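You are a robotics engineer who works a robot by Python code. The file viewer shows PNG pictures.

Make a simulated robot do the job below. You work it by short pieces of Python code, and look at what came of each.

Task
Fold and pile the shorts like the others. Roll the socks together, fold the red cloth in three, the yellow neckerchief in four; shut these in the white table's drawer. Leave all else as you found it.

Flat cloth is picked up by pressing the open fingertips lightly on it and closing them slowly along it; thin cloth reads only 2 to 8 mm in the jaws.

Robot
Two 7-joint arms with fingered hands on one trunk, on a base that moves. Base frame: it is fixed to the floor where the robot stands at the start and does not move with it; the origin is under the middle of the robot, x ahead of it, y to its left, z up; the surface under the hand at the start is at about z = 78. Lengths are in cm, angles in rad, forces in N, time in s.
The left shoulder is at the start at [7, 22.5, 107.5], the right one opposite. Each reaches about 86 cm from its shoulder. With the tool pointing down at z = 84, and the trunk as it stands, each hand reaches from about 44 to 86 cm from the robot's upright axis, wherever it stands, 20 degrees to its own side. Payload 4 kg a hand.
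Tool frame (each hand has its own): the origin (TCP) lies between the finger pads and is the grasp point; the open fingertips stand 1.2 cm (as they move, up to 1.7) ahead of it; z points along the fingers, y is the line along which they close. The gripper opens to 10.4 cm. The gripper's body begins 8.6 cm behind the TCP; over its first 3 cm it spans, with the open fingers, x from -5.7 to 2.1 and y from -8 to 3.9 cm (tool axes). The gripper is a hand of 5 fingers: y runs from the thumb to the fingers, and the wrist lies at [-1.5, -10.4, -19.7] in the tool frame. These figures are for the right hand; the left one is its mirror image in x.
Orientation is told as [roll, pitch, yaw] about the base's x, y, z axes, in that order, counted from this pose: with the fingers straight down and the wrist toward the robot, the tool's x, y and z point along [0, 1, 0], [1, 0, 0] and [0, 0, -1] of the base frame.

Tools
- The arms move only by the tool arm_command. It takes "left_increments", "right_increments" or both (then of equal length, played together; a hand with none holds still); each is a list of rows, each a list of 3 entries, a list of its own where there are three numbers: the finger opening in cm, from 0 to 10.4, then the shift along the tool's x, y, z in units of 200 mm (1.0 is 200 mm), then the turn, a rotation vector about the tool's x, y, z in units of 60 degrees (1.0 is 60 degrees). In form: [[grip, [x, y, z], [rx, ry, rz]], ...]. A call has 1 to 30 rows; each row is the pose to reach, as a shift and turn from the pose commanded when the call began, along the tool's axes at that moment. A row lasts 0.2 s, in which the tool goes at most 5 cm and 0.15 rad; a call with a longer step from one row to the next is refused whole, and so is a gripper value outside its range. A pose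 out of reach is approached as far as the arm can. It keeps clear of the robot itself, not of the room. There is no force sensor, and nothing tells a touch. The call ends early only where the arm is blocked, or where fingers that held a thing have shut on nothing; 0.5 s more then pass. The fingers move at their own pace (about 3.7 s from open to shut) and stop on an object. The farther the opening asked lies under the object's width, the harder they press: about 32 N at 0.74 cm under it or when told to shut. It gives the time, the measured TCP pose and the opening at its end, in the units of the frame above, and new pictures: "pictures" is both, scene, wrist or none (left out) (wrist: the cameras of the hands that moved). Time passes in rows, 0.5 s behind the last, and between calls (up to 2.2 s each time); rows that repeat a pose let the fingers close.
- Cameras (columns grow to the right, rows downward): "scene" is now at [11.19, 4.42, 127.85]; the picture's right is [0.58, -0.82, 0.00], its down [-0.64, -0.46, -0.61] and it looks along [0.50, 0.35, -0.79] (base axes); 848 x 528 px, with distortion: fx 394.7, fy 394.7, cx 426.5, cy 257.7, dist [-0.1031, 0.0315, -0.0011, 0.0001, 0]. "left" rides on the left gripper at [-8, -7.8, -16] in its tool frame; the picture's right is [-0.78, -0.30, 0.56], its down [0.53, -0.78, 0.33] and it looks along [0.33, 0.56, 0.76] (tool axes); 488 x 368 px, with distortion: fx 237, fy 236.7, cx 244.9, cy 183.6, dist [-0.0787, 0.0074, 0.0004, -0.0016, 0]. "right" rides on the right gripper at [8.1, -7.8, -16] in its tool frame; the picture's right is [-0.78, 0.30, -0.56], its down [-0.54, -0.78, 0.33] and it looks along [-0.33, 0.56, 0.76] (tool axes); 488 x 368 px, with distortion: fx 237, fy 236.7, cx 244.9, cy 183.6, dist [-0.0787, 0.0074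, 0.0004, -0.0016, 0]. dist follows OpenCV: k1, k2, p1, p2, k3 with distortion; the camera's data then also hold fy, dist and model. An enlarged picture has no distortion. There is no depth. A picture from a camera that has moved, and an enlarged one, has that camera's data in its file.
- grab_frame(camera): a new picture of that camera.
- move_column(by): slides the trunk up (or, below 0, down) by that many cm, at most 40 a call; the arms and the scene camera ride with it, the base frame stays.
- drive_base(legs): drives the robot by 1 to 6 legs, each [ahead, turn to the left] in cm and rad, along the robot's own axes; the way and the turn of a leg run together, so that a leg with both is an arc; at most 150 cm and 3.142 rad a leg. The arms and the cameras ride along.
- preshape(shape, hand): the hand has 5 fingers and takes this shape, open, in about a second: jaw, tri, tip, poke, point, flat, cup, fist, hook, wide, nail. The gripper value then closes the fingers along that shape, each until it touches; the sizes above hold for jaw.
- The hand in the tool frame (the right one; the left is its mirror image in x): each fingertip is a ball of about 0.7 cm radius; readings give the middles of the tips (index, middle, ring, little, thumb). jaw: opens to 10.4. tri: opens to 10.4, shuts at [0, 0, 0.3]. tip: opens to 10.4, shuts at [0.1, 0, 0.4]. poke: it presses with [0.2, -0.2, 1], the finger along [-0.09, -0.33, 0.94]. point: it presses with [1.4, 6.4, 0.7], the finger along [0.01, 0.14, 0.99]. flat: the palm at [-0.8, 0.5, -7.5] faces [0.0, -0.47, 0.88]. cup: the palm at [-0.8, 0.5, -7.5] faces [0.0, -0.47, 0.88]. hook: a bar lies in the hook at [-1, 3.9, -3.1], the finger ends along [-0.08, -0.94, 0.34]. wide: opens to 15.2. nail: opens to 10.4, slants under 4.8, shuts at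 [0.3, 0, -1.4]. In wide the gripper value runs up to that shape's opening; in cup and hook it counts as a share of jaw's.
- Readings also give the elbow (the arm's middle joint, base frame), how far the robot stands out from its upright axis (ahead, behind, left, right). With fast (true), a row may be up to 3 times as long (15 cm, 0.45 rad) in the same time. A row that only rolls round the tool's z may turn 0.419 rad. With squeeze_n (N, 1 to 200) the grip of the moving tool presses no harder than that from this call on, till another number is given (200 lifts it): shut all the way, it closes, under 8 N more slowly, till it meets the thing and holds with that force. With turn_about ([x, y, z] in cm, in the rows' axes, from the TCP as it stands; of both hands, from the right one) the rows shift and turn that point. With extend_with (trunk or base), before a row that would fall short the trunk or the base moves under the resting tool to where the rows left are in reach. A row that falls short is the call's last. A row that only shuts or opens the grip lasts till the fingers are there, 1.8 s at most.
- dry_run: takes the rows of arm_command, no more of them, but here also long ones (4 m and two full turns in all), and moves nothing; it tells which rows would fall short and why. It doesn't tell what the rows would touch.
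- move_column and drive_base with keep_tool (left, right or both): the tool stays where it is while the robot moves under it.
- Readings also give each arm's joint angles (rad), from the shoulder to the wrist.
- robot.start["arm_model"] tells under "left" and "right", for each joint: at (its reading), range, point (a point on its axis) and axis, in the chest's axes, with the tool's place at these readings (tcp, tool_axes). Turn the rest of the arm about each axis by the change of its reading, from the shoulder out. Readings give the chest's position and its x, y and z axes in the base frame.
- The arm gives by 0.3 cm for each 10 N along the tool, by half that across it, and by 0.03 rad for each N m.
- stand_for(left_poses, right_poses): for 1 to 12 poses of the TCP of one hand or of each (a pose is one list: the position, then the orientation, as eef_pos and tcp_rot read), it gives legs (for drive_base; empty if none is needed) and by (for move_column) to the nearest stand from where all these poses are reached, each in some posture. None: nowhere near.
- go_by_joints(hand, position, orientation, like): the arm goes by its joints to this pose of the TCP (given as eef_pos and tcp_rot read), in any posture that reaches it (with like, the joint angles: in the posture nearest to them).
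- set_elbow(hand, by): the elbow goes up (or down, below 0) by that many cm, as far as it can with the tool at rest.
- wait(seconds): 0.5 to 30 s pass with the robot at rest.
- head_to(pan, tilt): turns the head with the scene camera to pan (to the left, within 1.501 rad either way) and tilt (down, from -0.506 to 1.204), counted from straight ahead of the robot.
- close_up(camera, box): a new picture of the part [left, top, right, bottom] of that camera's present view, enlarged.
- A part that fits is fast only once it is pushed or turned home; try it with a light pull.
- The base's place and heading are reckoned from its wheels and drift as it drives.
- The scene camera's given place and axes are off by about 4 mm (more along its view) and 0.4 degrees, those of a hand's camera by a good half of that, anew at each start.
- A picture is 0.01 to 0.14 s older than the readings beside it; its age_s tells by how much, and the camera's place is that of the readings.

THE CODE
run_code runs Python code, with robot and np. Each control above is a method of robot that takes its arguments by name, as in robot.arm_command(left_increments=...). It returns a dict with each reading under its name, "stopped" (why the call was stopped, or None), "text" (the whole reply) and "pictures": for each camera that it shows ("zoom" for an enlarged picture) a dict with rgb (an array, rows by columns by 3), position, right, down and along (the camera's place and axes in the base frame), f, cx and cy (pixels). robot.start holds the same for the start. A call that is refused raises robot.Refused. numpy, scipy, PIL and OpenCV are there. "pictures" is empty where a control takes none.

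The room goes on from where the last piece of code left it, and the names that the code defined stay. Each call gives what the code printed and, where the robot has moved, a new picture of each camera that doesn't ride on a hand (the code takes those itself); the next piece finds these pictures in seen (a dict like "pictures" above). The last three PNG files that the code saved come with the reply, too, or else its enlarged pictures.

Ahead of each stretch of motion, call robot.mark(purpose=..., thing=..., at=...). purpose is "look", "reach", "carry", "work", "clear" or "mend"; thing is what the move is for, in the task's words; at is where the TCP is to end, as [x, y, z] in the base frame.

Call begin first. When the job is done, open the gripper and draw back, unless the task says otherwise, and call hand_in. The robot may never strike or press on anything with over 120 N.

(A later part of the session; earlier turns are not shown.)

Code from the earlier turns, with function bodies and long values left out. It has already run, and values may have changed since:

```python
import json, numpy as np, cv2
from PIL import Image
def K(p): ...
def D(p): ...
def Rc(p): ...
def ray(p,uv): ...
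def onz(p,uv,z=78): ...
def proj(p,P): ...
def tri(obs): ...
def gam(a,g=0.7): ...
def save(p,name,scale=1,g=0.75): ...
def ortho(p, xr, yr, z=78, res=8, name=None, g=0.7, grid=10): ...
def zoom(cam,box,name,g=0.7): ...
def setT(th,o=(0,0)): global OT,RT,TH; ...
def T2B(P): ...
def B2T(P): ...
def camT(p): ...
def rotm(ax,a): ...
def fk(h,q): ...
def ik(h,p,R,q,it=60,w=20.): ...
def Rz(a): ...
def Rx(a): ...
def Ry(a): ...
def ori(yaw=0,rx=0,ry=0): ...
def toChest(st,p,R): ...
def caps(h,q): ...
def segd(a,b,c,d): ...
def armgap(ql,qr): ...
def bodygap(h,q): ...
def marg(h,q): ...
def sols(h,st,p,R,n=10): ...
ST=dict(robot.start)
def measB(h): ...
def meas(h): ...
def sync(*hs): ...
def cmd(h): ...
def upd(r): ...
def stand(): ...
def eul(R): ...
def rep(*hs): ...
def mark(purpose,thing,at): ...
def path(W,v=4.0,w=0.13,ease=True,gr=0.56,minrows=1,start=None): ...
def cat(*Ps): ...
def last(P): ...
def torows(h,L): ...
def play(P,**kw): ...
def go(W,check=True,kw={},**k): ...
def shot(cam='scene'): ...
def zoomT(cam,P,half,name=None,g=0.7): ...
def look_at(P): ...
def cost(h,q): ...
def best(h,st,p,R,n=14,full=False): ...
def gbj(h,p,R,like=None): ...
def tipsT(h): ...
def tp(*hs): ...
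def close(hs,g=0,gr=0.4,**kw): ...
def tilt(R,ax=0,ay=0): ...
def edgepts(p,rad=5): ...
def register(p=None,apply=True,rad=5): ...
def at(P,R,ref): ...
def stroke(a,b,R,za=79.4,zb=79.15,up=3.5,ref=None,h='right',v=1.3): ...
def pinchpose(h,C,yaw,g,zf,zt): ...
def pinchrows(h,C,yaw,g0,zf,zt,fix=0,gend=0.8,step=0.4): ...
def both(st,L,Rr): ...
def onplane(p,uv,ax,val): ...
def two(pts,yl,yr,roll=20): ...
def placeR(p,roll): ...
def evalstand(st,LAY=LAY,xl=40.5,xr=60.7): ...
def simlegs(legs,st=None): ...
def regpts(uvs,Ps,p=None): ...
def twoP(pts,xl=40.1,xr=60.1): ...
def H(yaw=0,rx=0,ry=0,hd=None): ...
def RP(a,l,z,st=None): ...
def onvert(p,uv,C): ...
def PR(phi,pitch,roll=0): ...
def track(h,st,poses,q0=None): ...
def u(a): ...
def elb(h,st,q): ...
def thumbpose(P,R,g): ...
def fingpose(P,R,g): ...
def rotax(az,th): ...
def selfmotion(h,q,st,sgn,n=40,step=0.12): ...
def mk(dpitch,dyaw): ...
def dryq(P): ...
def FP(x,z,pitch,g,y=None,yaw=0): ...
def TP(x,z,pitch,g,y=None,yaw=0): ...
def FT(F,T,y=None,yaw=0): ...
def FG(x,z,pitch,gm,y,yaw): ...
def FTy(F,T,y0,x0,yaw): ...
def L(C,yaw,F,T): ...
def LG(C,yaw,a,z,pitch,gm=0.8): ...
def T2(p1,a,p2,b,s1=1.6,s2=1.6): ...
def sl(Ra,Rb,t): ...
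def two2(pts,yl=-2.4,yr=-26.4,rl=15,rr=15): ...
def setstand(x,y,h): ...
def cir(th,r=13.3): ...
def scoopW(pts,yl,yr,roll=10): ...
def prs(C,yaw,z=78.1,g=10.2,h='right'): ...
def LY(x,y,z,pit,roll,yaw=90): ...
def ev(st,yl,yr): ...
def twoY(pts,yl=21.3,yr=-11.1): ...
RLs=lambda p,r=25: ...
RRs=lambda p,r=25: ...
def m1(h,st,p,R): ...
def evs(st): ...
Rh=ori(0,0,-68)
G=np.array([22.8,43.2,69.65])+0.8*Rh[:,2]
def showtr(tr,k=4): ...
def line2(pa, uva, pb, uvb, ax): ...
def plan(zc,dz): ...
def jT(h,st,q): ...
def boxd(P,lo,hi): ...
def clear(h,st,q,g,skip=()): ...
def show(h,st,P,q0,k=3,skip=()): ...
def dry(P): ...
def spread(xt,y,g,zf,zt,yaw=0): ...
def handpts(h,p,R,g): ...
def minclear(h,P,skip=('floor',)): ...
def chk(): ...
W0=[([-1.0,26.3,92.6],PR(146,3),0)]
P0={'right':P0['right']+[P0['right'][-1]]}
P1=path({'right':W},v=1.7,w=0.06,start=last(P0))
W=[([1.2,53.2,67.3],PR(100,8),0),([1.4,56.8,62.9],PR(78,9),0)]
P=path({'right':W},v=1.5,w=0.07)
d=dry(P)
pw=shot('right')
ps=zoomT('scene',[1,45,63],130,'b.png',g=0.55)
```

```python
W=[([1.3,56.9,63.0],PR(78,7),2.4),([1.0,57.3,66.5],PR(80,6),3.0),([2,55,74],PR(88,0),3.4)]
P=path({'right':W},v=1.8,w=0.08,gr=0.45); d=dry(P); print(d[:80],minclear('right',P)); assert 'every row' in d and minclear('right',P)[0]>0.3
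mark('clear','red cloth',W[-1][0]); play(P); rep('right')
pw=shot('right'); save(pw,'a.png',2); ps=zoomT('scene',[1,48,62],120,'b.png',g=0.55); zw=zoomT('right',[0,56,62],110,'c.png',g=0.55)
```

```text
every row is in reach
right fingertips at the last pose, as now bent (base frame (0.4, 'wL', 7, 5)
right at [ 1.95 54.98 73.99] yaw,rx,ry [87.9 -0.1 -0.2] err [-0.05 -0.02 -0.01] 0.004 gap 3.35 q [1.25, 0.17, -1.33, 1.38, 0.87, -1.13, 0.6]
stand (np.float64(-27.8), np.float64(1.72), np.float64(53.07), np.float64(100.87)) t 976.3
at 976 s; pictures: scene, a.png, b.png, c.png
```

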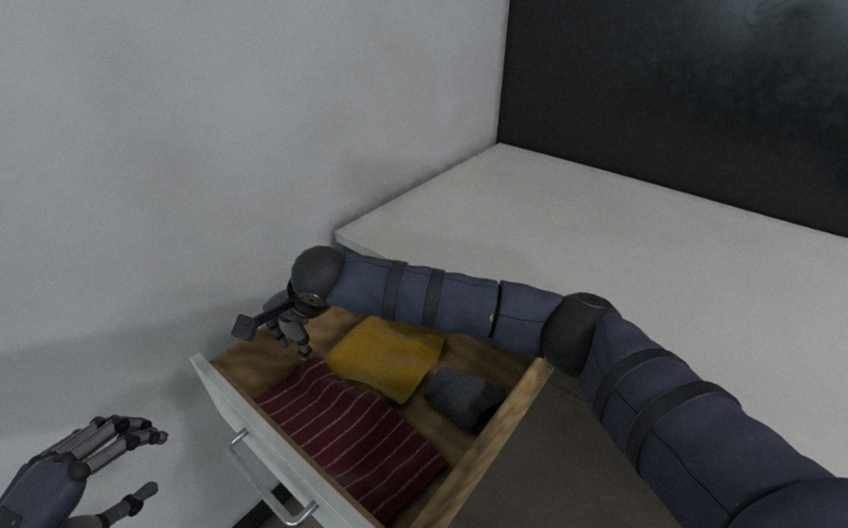

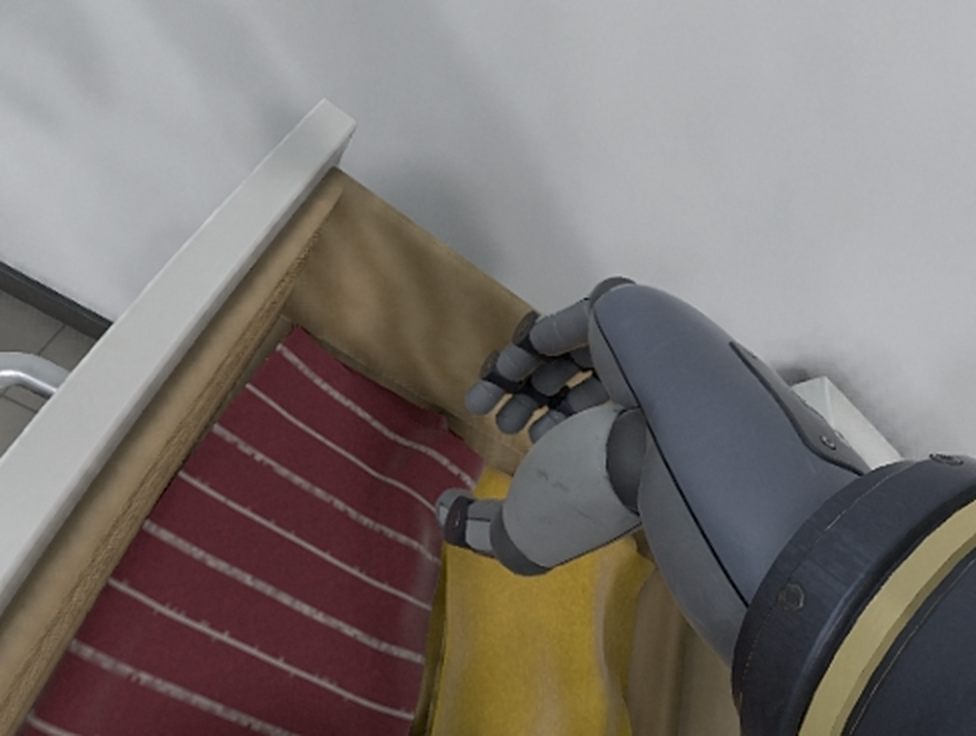

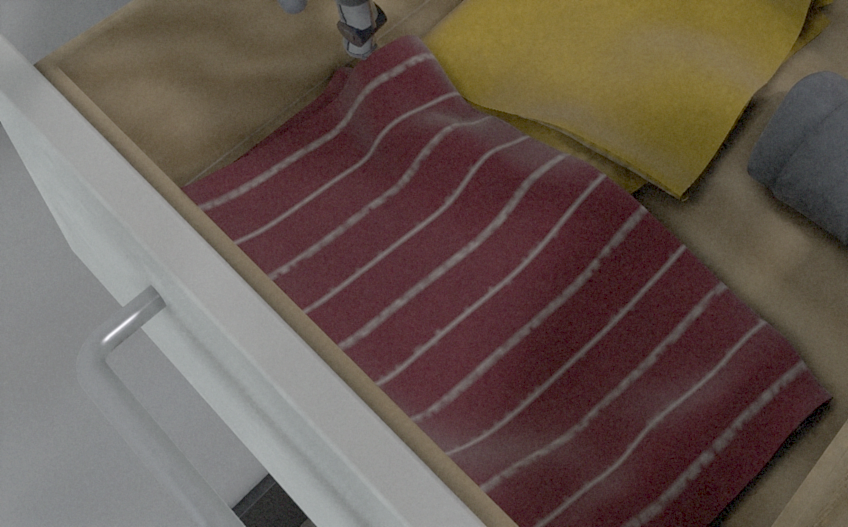

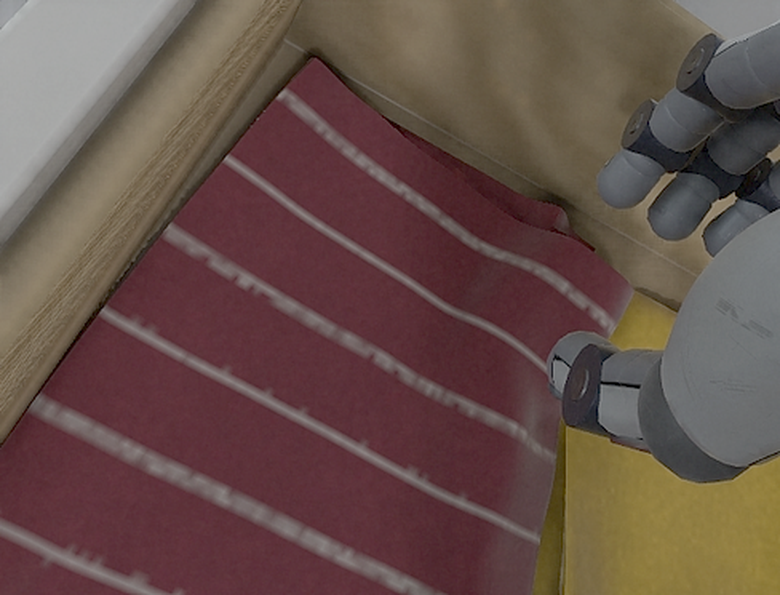

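```python
z1=zoomT('scene',[2,30,62],60,'a.png',g=0.45); z2=zoomT('right',[5,61,62],45,'b.png',g=0.45)
pf=zoomT('scene',[10,44,61],190,None); ortho(pf,(-10,36),(22,66),61.3,16,'c.png',grid=5,g=0.45);
```

```text
at 976 s; pictures: a.png, b.png, c.png
```

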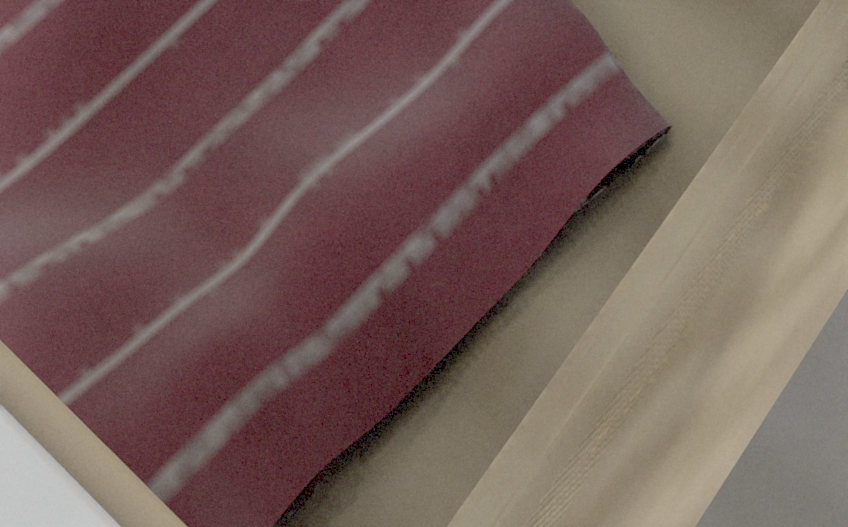

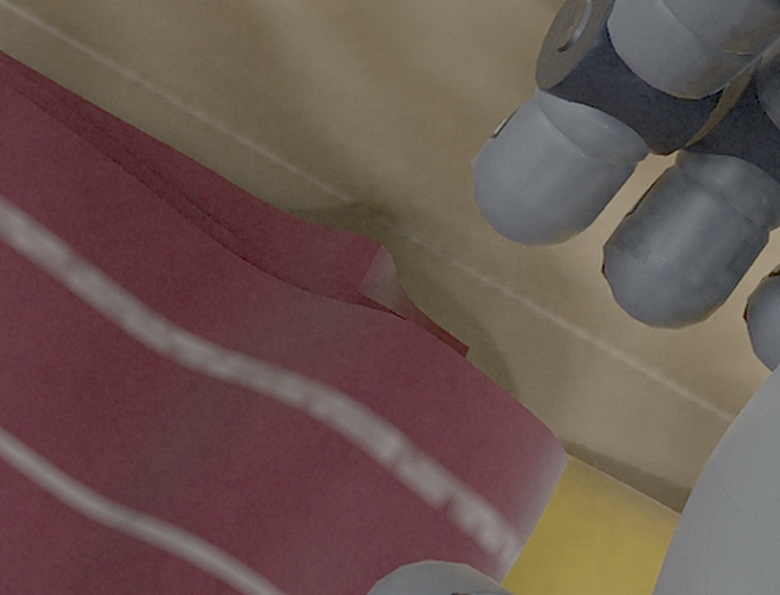

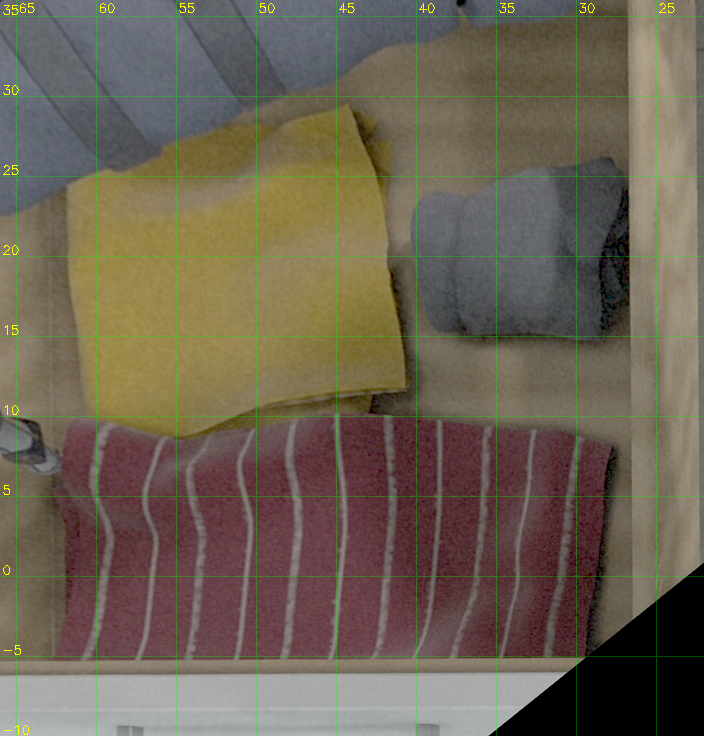

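```python
W=[([4,45,83],PR(100,2),3.4),([9,28,92],PR(122,6),3.4)]
P=path({'right':W},v=3.5,w=0.1); d=dry(P); print(d[:80],minclear('right',P)); assert 'every row' in d
mark('clear','red cloth',W[-1][0]); play(P); rep()
pw=shot('right'); save(pw,'a.png',2); zw=zoomT('right',[0,34,61],80,'b.png',g=0.5)
pl=shot('left'); zl=zoomT('left',[-14.5,44,69.6],150,'c.png')
```

```text
every row is in reach
right fingertips at the last pose, as now bent (base frame (6.1, 'wL', 0, 0)
left at [-21.87  47.52  80.88] yaw,rx,ry [ 16.   12.3 -51.1] err [-0.    0.02 -0.08] 0.001 gap 4.56 q [-0.24, 1.78, -0.65, 2.41, 1.59, 0.8, -0.38]
right at [ 9.03 27.93 91.92] yaw,rx,ry [122.1  -5.   -3. ] err [ 0.03 -0.07 -0.08] 0.004 gap 3.35 q [1.42, 0.88, -0.99, 2.06, 1.73, -1.48, -0.02]
stand (np.float64(-27.77), np.float64(1.7), np.float64(53.07), np.float64(100.91)) t 979.0
at 979 s; pictures: scene, a.png, b.png, c.png
```

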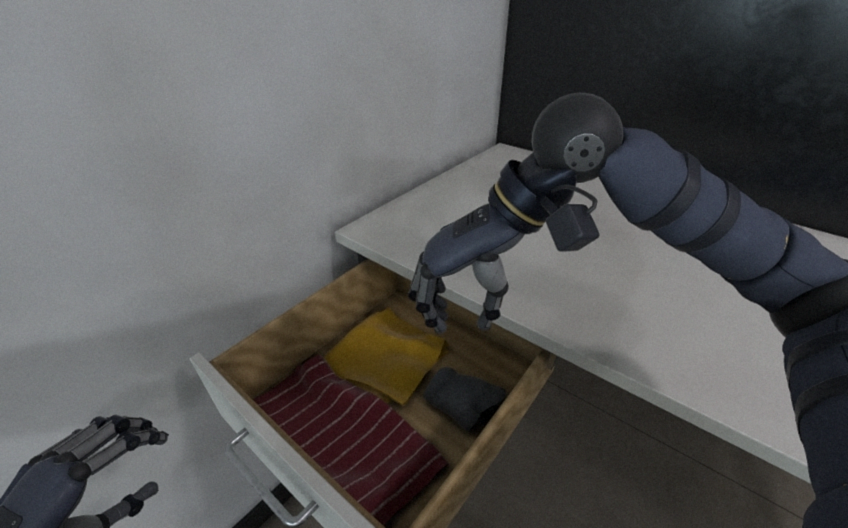

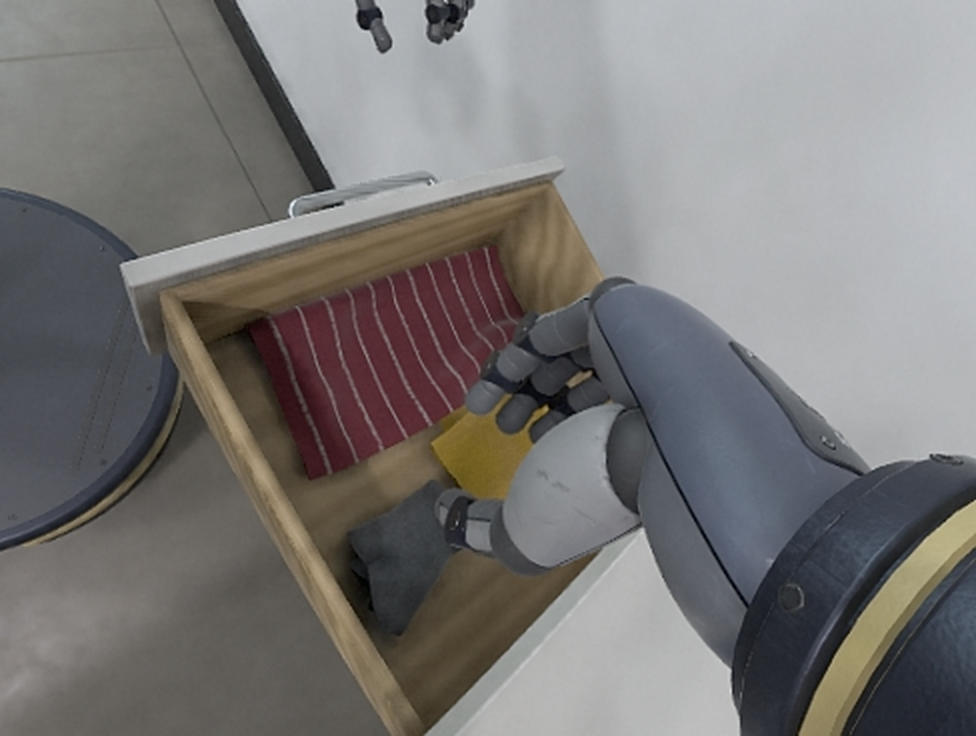

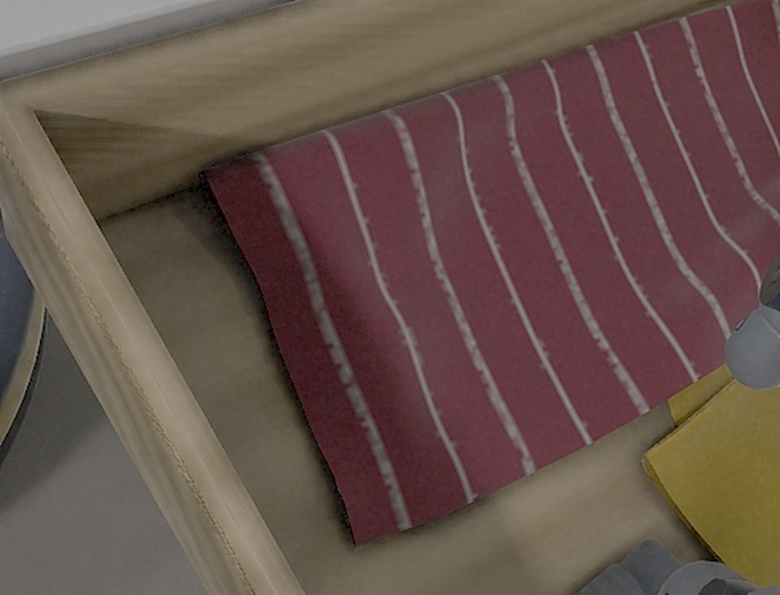

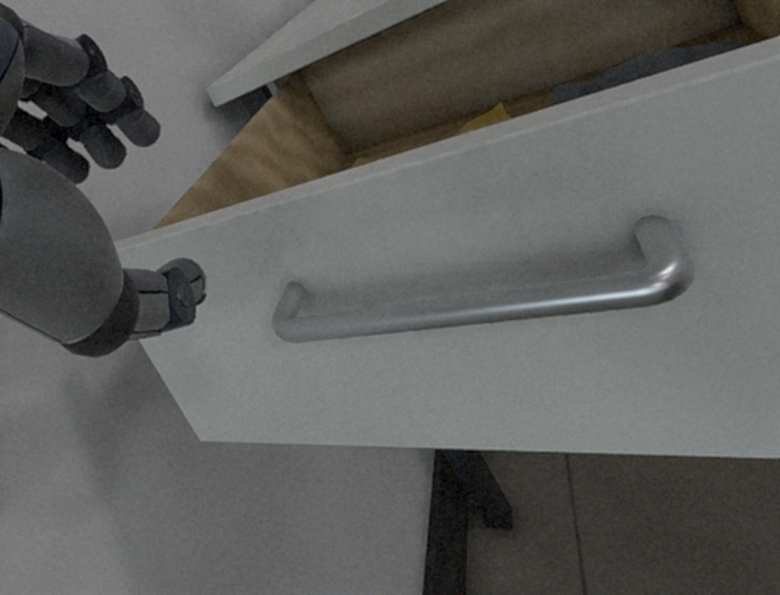

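```python
zw2=zoomT('right',[1,42,61],120,None); pf=zoomT('scene',[3,42,61],140,None)
a=ortho(zw2,(-10,14),(24,64),61.3,16,grid=5,g=0.45); b=ortho(pf,(-10,14),(24,64),61.3,16,grid=5,g=0.45)
Image.fromarray(np.vstack([a,b])).save('a.png')
zh=zoomT('scene',[-14,44,69.6],90,'b.png')
z1=zoomT('right',[0,29,61],40,'c.png',g=0.4)
```

```text
at 979 s; pictures: a.png, b.png, c.png
```

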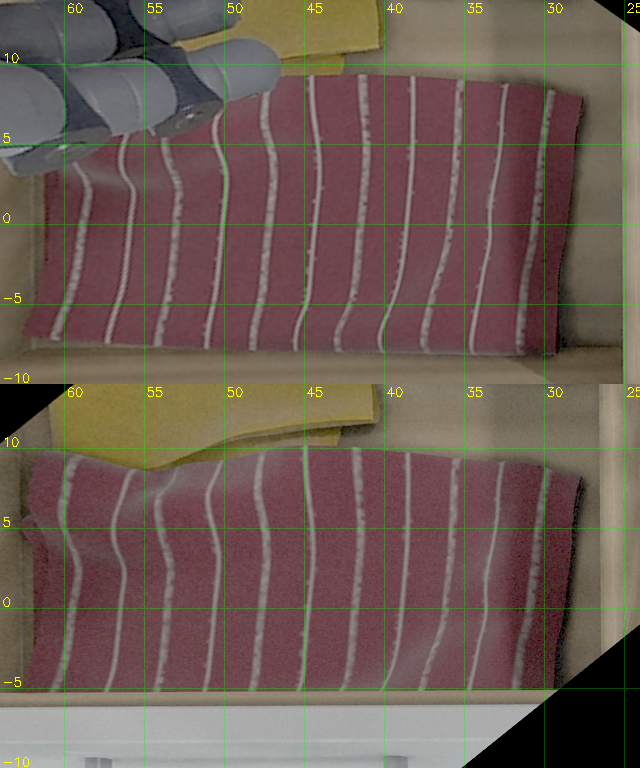

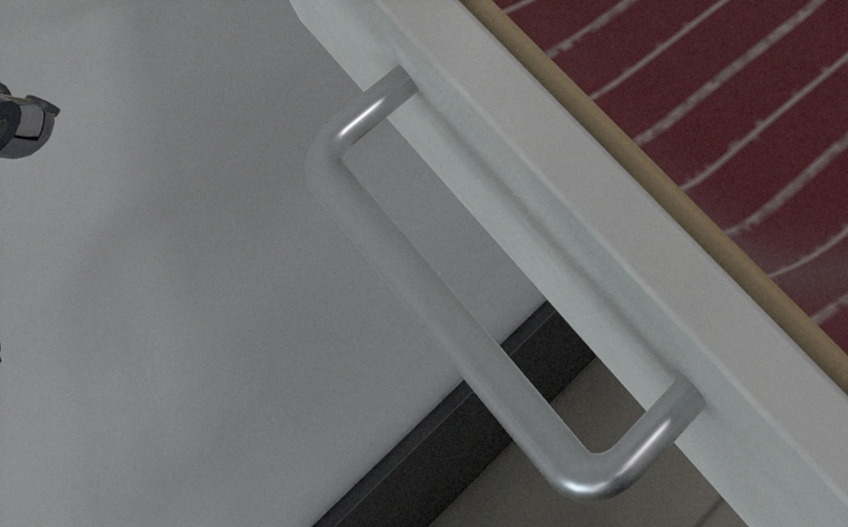

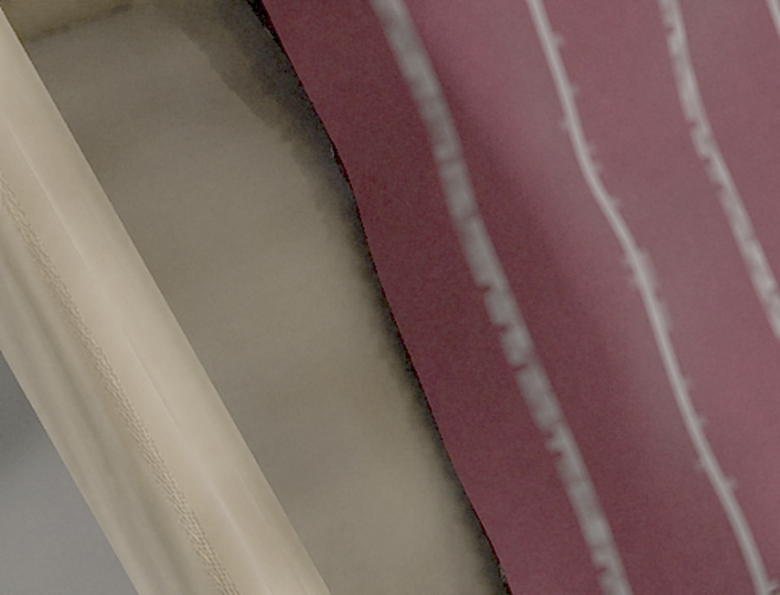

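```python
print('far post',T2(zh,(405,80),zl,(296,292),1,1.6),'near post',T2(zh,(688,395),zl,(652,232),1,1.6))
print('far corner',T2(zh,(325,170),zl,(288,327),1,1.6),'near corner',T2(zh,(590,478),zl,(675,283),1,1.6))
for u_ in [(350,325),(480,311),(620,294)]: print(onplane(zl,np.array(u_)/1.6,0,-14.4),onz(zl,np.array(u_)/1.6,69.6).round(2))
for u_ in [(360,220),(450,326),(550,445)]: print(onz(zh,u_,69.6).round(2))
sc=shot(); 
z5=zoomT('scene',[26,44,75],130,'a.png')
print('G',G,eul(Rh))
st=stand(); ql=np.array(ST['left_joint angles'])
Go=np.array([-14.4,43.2,69.4])+0.8*Rh[:,2]; Gc=Go+[37.3,0,0]
W=[(Go+[-5,1,3.5],Rh,3.6),(Go-3*Rh[:,2],Rh,3.4),(Go,Rh,3.4),(Go+[18,0,0],Rh,0),(Gc,Rh,0)]
P=path({'left':W}); print(dry(P)[:400]); show('left',st,P['left'],ql,3,skip=('floor','front','wL','wR','back'))
```

```text
far post (array([-10.64,  51.43,  69.68]), [0.12, 0.12]) near post (array([-10.65,  35.5 ,  69.63]), [0.04, 0.04])
far corner (array([-14.09,  50.55,  69.9 ]), [0.01, 0.01]) near corner (array([-13.9 ,  35.67,  69.76]), [0.26, 0.26])
[[-14.4   47.1   69.82]] [-14.1   47.28  69.6 ]
[[-14.4   41.51  69.76]] [-14.18  41.58  69.6 ]
[[-14.4   36.96  69.79]] [-14.14  36.99  69.6 ]
[-14.19  48.29  69.6 ]
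[-14.11  43.    69.6 ]
[-14.05  37.68  69.6 ]
G [23.54174708 43.2        69.35031473] [  0.   0. -68.]
every row is in reach
left fingertips at the last pose, as now bent (base frame): [[27.3, 61.8, 71.6], [26.9, 63.4, 71.6], [26.1, 65.0, 71.9], [24.8, 66.1, 72.5], [24.9, 61.8, 66.1]]
0 [-22.  47.  80.] [-0.26, 1.73, -0.64, 2.35, 1.44, 0.81, -0.29] e 0.0 elb [-66.  43. 104.] body 18.7 ('wall', 6, 21.6)
3 [-20.  45.  74.] [-0.18, 1.25, -0.64, 1.98, 0.57, 0.82, 0.25] e 0.0 elb [-67.  39.  89.] body 20.8 ('wall', 11, 23.6)
6 [-12.  43.  69.] [0.03, 0.94, -0.79, 1.82, 0.38, 0.69, 0.3] e 0.0 elb [-61.  38.  80.] body 18.2 ('wall', 33, 25.0)
9 [-4. 43. 69.] [0.2, 0.74, -0.87, 1.73, 0.33, 0.55, 0.32] e 0.0 elb [-55.  39.  76.] body 18.7 ('wall', 33, 25.0)
12 [ 5. 43. 69.] [0.36, 0.53, -0.94, 1.57, 0.29, 0.46, 0.33] e 0.0 elb [-47.  39.  74.] body 21.2 ('top', 1, 20.6)
15 [16. 43. 69.] [0.55, 0.26, -1.0, 1.24, 0.27, 0.46, 0.34] e 0.0 elb [-36.  39.  74.] body 21.0 ('top', 1, 10.6)
18 [24. 43. 69.] [0.7, 0.02, -1.04, 0.86, 0.25, 0.56, 0.37] e 0.0 elb [-27.  38.  76.] body 18.6 ('top', 5, 4.1)
at 979 s; pictures: scene, a.png
```

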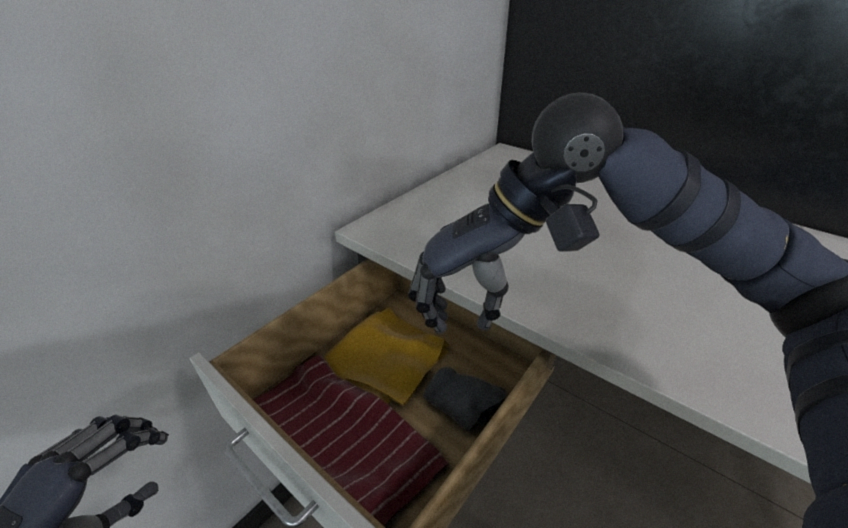

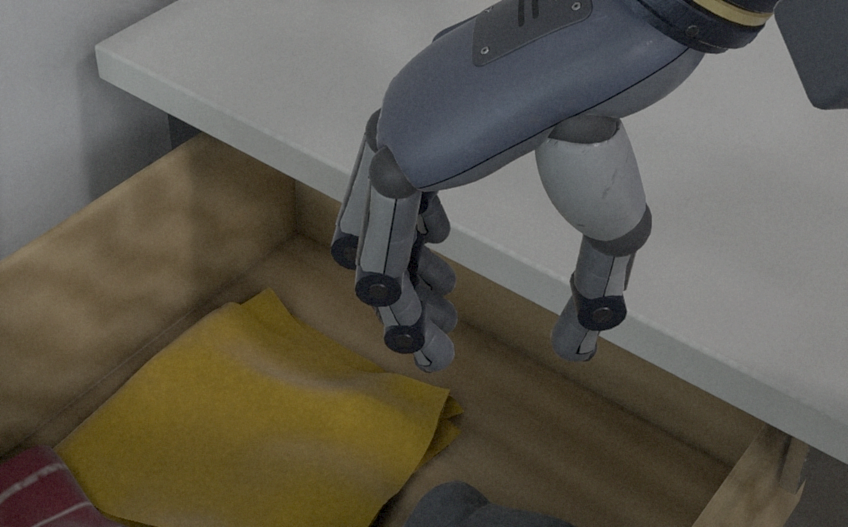

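```python
Go=np.array([-14.15,42.6,69.48])+0.8*Rh[:,2]; Gc=Go+[37.0,0.35,0]
W=[(Go+[-5.5,1.5,3.5],Rh,3.6),(Go-2.8*Rh[:,2],Rh,3.4),(Go,Rh,3.4)]
P=path({'left':W},v=2.5,w=0.1); d=dry(P); print(d[:60]); assert 'every row' in d
mark('reach',"white table's drawer handle",Go); play(P); close(['left'],gr=0.5); rep('left')
zl=zoomT('left',Go,90,'a.png')
assert 0.5<ST['left_finger_gap']<2.0
P=path({'left':[(Gc-[1.0,0,0],Rh,0)]},v=1.9); d=dry(P); print(d[:60],len(P['left'])); assert 'every row' in d
mark('work',"white table's drawer",Gc); play(P); rep('left')
zl=zoomT('left',Gc,150,'b.png'); zw=zoomT('right',[26,44,74],130,'c.png')
```

```text
every row is in reach
left fingertips at the last pose, as n
left at [-13.27  42.55  68.77] yaw,rx,ry [ -0.1  -0.1 -68. ] err [ 0.14 -0.05 -0.41] 0.003 gap 0.51 q [-0.0, 0.98, -0.81, 1.84, 0.42, 0.74, 0.25]
stand (np.float64(-27.73), np.float64(1.79), np.float64(53.07), np.float64(100.9)) t 984.9
every row is in reach
left fingertips at the last pose, as n 21
left at [22.17 43.08 68.74] yaw,rx,ry [  0.2  -0.1 -68.5] err [-0.42  0.13 -0.44] 0.01 gap 0.43 q [0.67, 0.06, -1.04, 0.92, 0.28, 0.56, 0.34]
stand (np.float64(-27.78), np.float64(1.76), np.float64(53.07), np.float64(100.91)) t 989.5
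at 990 s; pictures: scene, a.png, b.png, c.png
```

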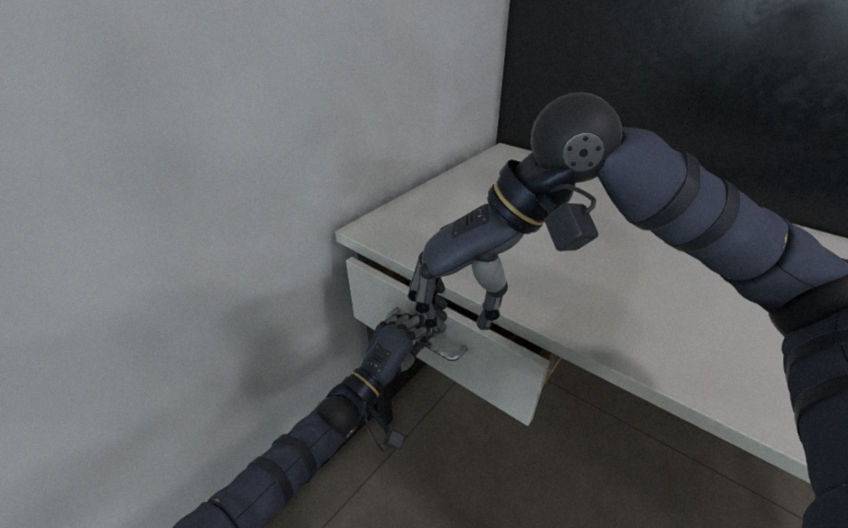

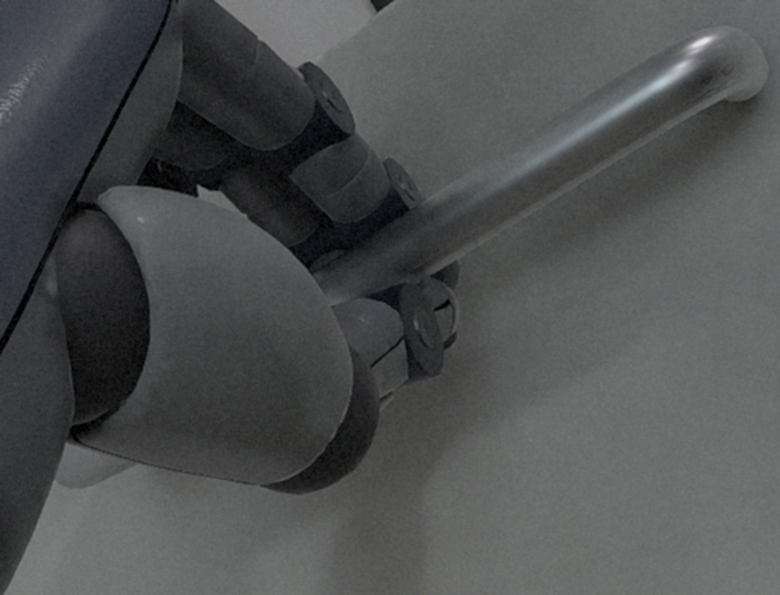

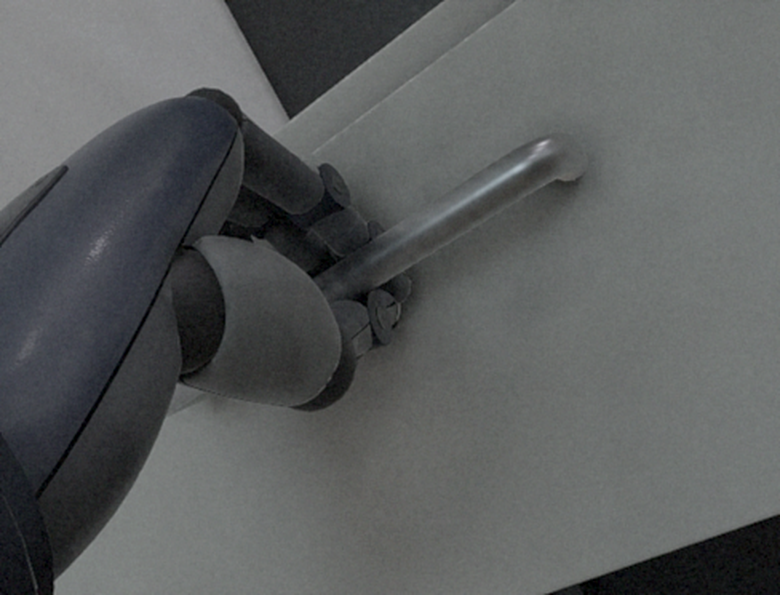

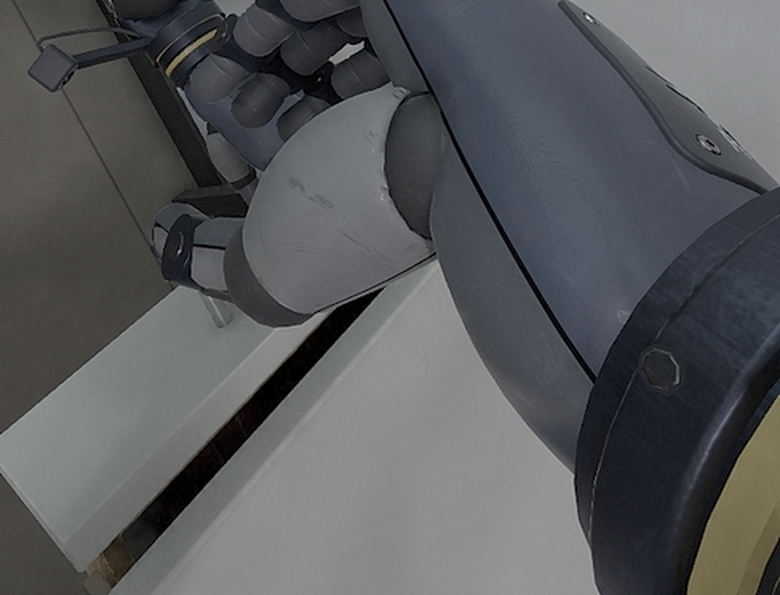

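```python
z1=zoomT('right',[25,25,75],40,'a.png'); z2=zoomT('scene',[25,24,74],45,'b.png')
for nm,u_ in [('outer',(80,571)),('inner',(104,553)),('inner2',(330,314))]: print(nm,onz(zw,np.array(u_)/1.6,74.8).round(2))
for nm,u_ in [('tb bottom',(113,590)),('tb bottom',(378,293))]: print(nm,onz(zw,np.array(u_)/1.6,75).round(2))
print('near post base',onz(zl,np.array((566,160))/1.6,69.65).round(2),onplane(zl,np.array((566,160))/1.6,1,35.9),'bar',onz(zl,np.array((450,215))/1.6,69.7).round(2)); print(tipsT('left').round(1))
```

```text
outer [24.58 21.19 74.8 ]
inner [24.82 22.39 74.8 ]
inner2 [24.77 39.6  74.8 ]
tb bottom [26.29 21.95 75.  ]
tb bottom [26.07 43.49 75.  ]
near post base [22.79 35.45 69.65] [[44.   35.9  72.28]] bar [19.95 38.71 69.7 ]
[[22.4 42.5 68.9]
 [22.3 44.2 69. ]
 [22.3 45.8 69.1]
 [21.4 47.3 70.1]
 [22.1 43.1 68.6]]
at 990 s; pictures: a.png, b.png
```

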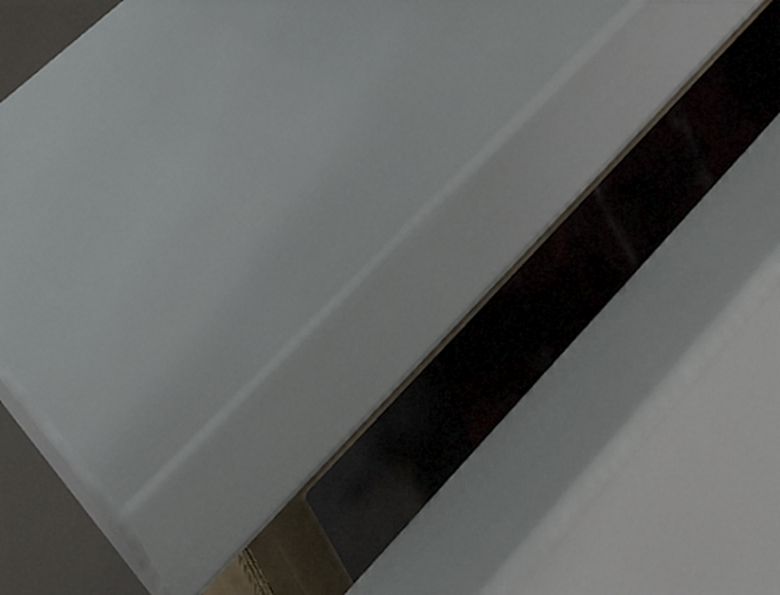

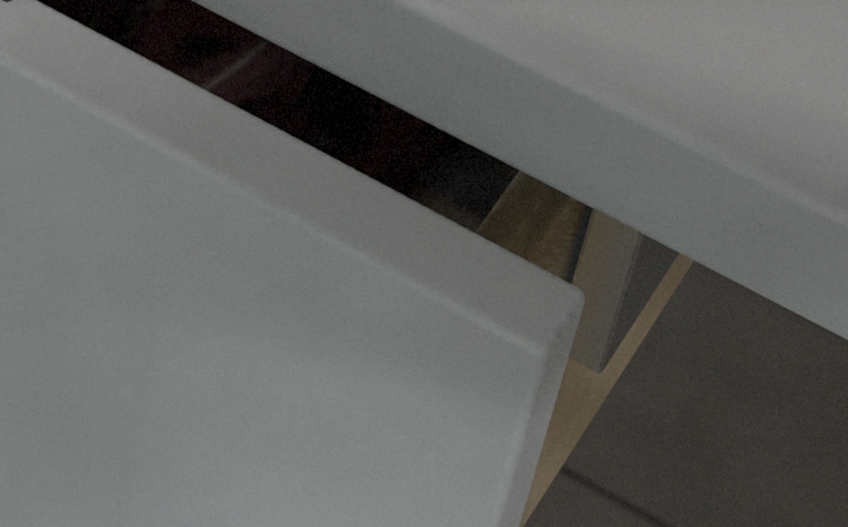

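```python
p0=cmd('left')[0]
P=path({'left':[(p0+[3.8,0.05,-0.15],Rh,0)]},v=0.7); d=dry(P); print(d[:60],len(P['left']),minclear('left',P,skip=('floor','front','wL','wR','back'))); assert 'every row' in d
mark('work',"white table's drawer",p0+[3.4,0,0]); play(P); rep('left'); print(tipsT('left').round(1))
zl=zoomT('left',Gc,150,'c.png'); z1=zoomT('right',[25,25,75],40,'a.png'); z2=zoomT('scene',[25,24,74],45,'b.png')
```

```text
every row is in reach
left fingertips at the last pose, as n 8 (1.5, 'top', 7, 5)
left at [25.79 43.11 68.75] yaw,rx,ry [  0.2  -0.1 -68.7] err [-0.6   0.11 -0.28] 0.013 gap 0.43 q [0.79, -0.07, -1.17, 0.66, 0.43, 0.66, 0.31]
stand (np.float64(-27.87), np.float64(1.72), np.float64(53.09), np.float64(100.94)) t 992.2
[[26.  42.6 69. ]
 [25.9 44.2 69. ]
 [25.9 45.8 69.1]
 [25.  47.3 70.2]
 [25.8 43.3 68.6]]
at 992 s; pictures: scene, c.png, a.png, b.png
```

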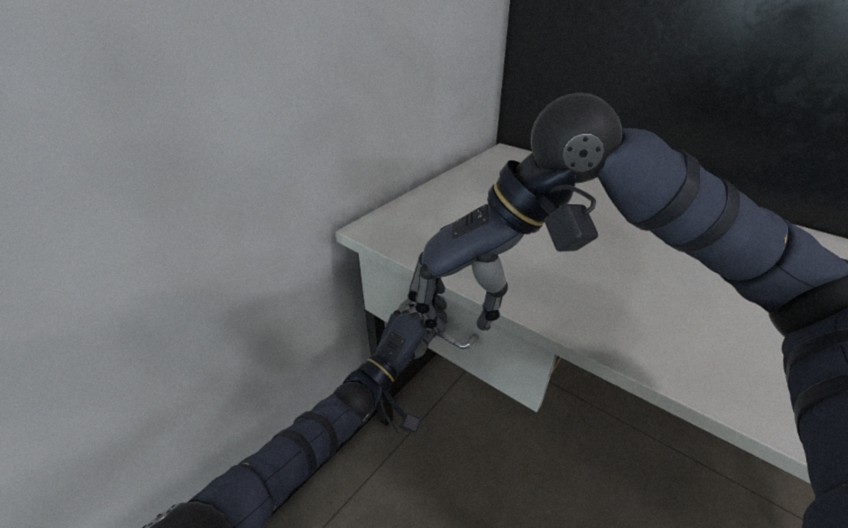

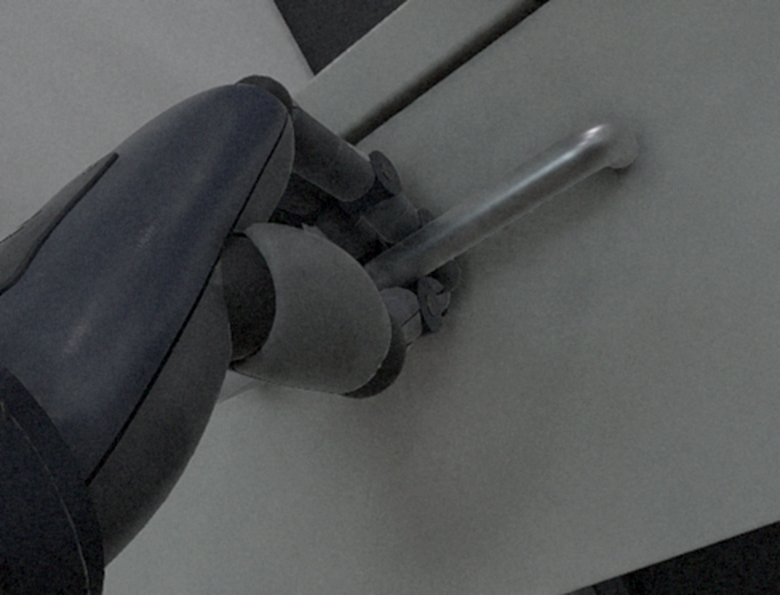

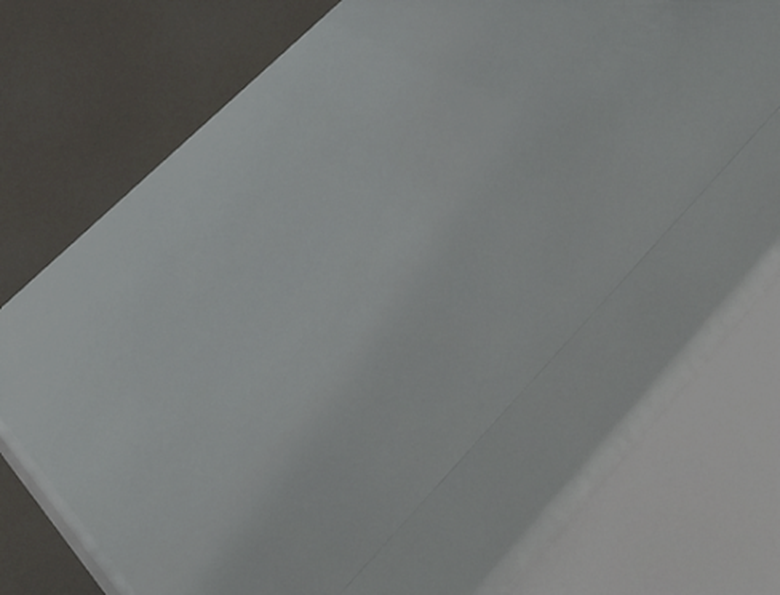

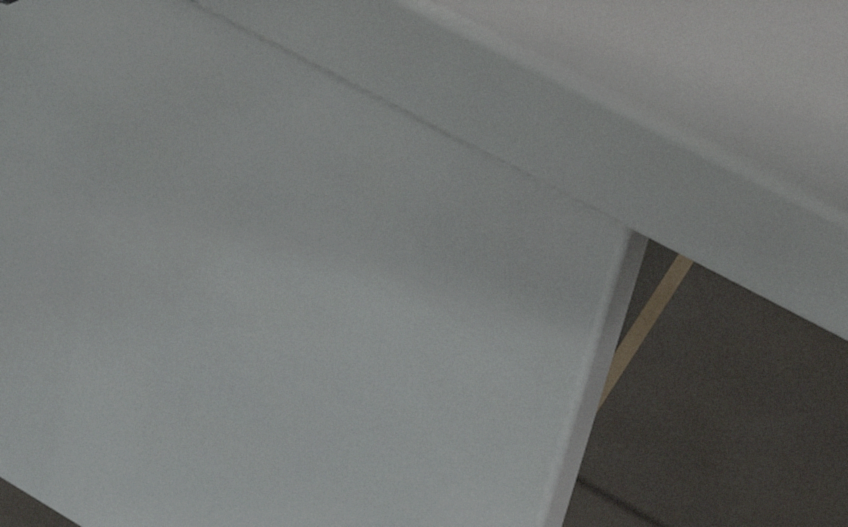

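```python
m0=meas('left')[0]; p0=cmd('left')[0]; b0=onz(zl,np.array((620,150))/1.6,69.65); print(b0.round(2))
P=path({'left':[(p0+[0.5,0,0],Rh,0)]},v=0.25,ease=False); play(P); rep('left'); print('moved',(meas('left')[0]-m0).round(2))
z3=zoomT('scene',[25,24,74],45,'b.png')
a=cv2.cvtColor(z2['rgb'],cv2.COLOR_RGB2GRAY).astype(float); b=cv2.cvtColor(z3['rgb'],cv2.COLOR_RGB2GRAY).astype(float)
for im in (a,b):
    s=cv2.GaussianBlur(im,(0,0),1.5); print([int(np.argmax(-np.diff(s[r,540:660]))+540) for r in (300,360,460,500)],[int(np.argmax(-np.diff(s[180:400,c]))+180) for c in (720,780,830)])
```

```text
[27.34 35.46 69.65]
left at [25.91 43.12 68.8 ] yaw,rx,ry [  0.2  -0.  -68.9] err [-0.98  0.12 -0.23] 0.017 gap 0.47 q [0.82, -0.07, -1.23, 0.64, 0.51, 0.69, 0.29]
stand (np.float64(-27.99), np.float64(1.69), np.float64(53.12), np.float64(100.89)) t 993.2
moved [0.13 0.01 0.05]
[629, 629, 581, 569] [274, 305, 331]
[631, 631, 582, 570] [270, 301, 327]
at 993 s; pictures: scene, b.png
```

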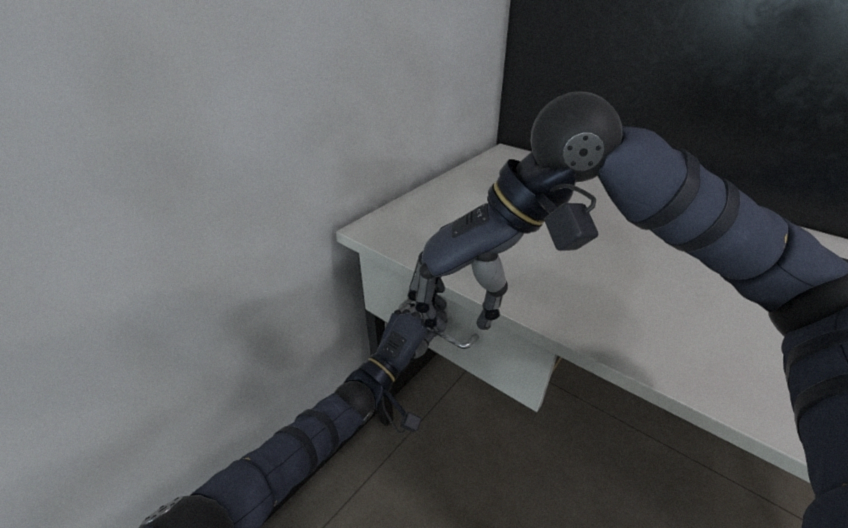

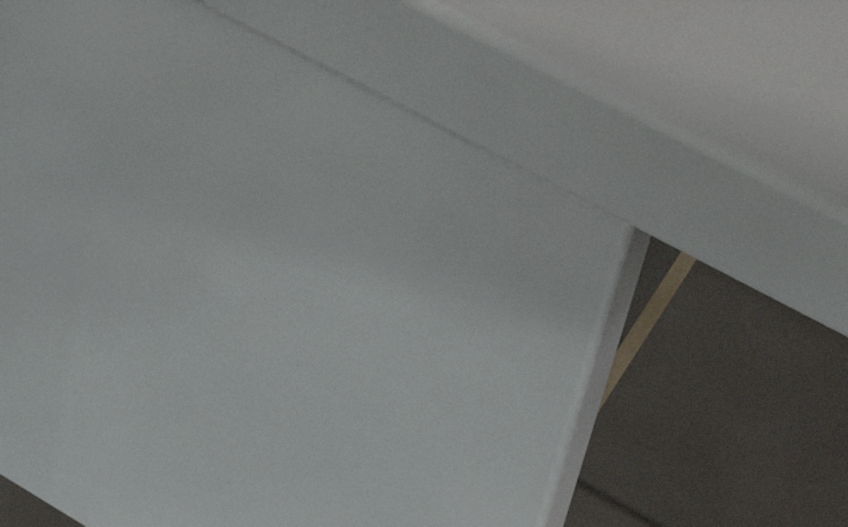

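```python
p0=cmd('left')[0]; pa=p0+[-1.3,0,0]
P1=path({'left':[(p0+[-1.0,0,0],Rh,1.2),(pa,Rh,4.0)]},v=1,gr=0.5,ease=False); P1={'left':P1['left']+[P1['left'][-1]]*2}
assert 'every row' in dry(P1); mark('clear',"white table's drawer",[-2,43,79]); play(P1); print(ST['left_finger_gap']); assert ST['left_finger_gap']>3
P=path({'left':[(pa-5.5*Rh[:,2],Rh,4.6),([-2,43,79],ori(0,0,-60),8)],'right':[([9,25,92.5],PR(112,3),4.5),([10,16,94],PR(85,-3),8)]},v=3.2,w=0.1)
d=dry(P); print(d[:200]); assert 'every row' in d
play(P); rep()
z1=zoomT('scene',[26,44,70],130,'a.png'); save(shot('left'),'b.png',2)
```

```text
4.17
right hand would fall short: row 11, 12 (row 11: joint 4 at its end (1 is at the shoulder); short by 0.7 cm and 0.035 rad; the last pose is in reach with the trunk moved by -5.0 cm; with extend_with t
Traceback (most recent call last):
  File "code340", line 5, in <module>
    d=dry(P); print(d[:200]); assert 'every row' in d
                                     ^^^^^^^^^^^^^^^^
AssertionError
at 996 s; pictures: scene
```

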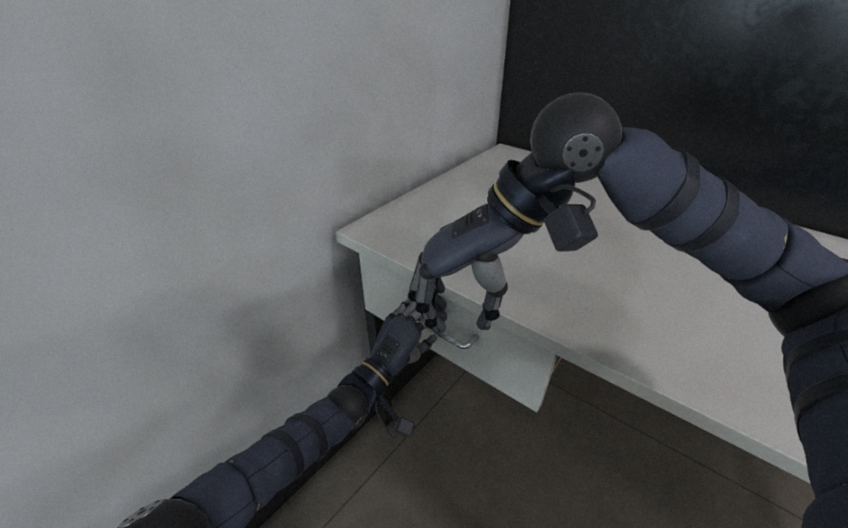

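```python
P=path({'left':[(pa-5.5*Rh[:,2],Rh,4.6),([-2,45,79],ori(0,0,-60),8)],'right':[(None,None,4.5),(None,None,8)]},v=3.2,w=0.1)
d=dry(P); print(d[:200]); assert 'every row' in d
mark('clear',"white table's drawer",[-2,45,79]); play(P); rep()
z1=zoomT('scene',[26,44,70],130,'a.png'); zl=zoomT('left',[26,44,70],130,'b.png')
```

```text
every row is in reach
left fingertips at the last pose, as now bent (base frame): [[2.2, 57.3, 81.1], [1.9, 59.0, 81.3], [1.1, 60.5, 81.4], [-0.3, 61.6, 82.1], [-0.7, 57.2, 76.4]]
right fingertips at 
left at [-2.05 44.97 78.96] yaw,rx,ry [ -0.1  -0.1 -60. ] err [-0.05 -0.03 -0.04] 0.002 gap 7.88 q [0.47, 0.92, -0.95, 2.02, 0.78, 0.17, 0.11]
right at [ 9.01 27.99 91.89] yaw,rx,ry [122.1  -5.2  -3.1] err [ 0.01 -0.01 -0.11] 0.002 gap 8.0 q [1.42, 0.88, -0.99, 2.06, 1.72, -1.48, -0.02]
stand (np.float64(-27.79), np.float64(1.71), np.float64(53.07), np.float64(100.94)) t 998.8
at 999 s; pictures: scene, a.png, b.png
```

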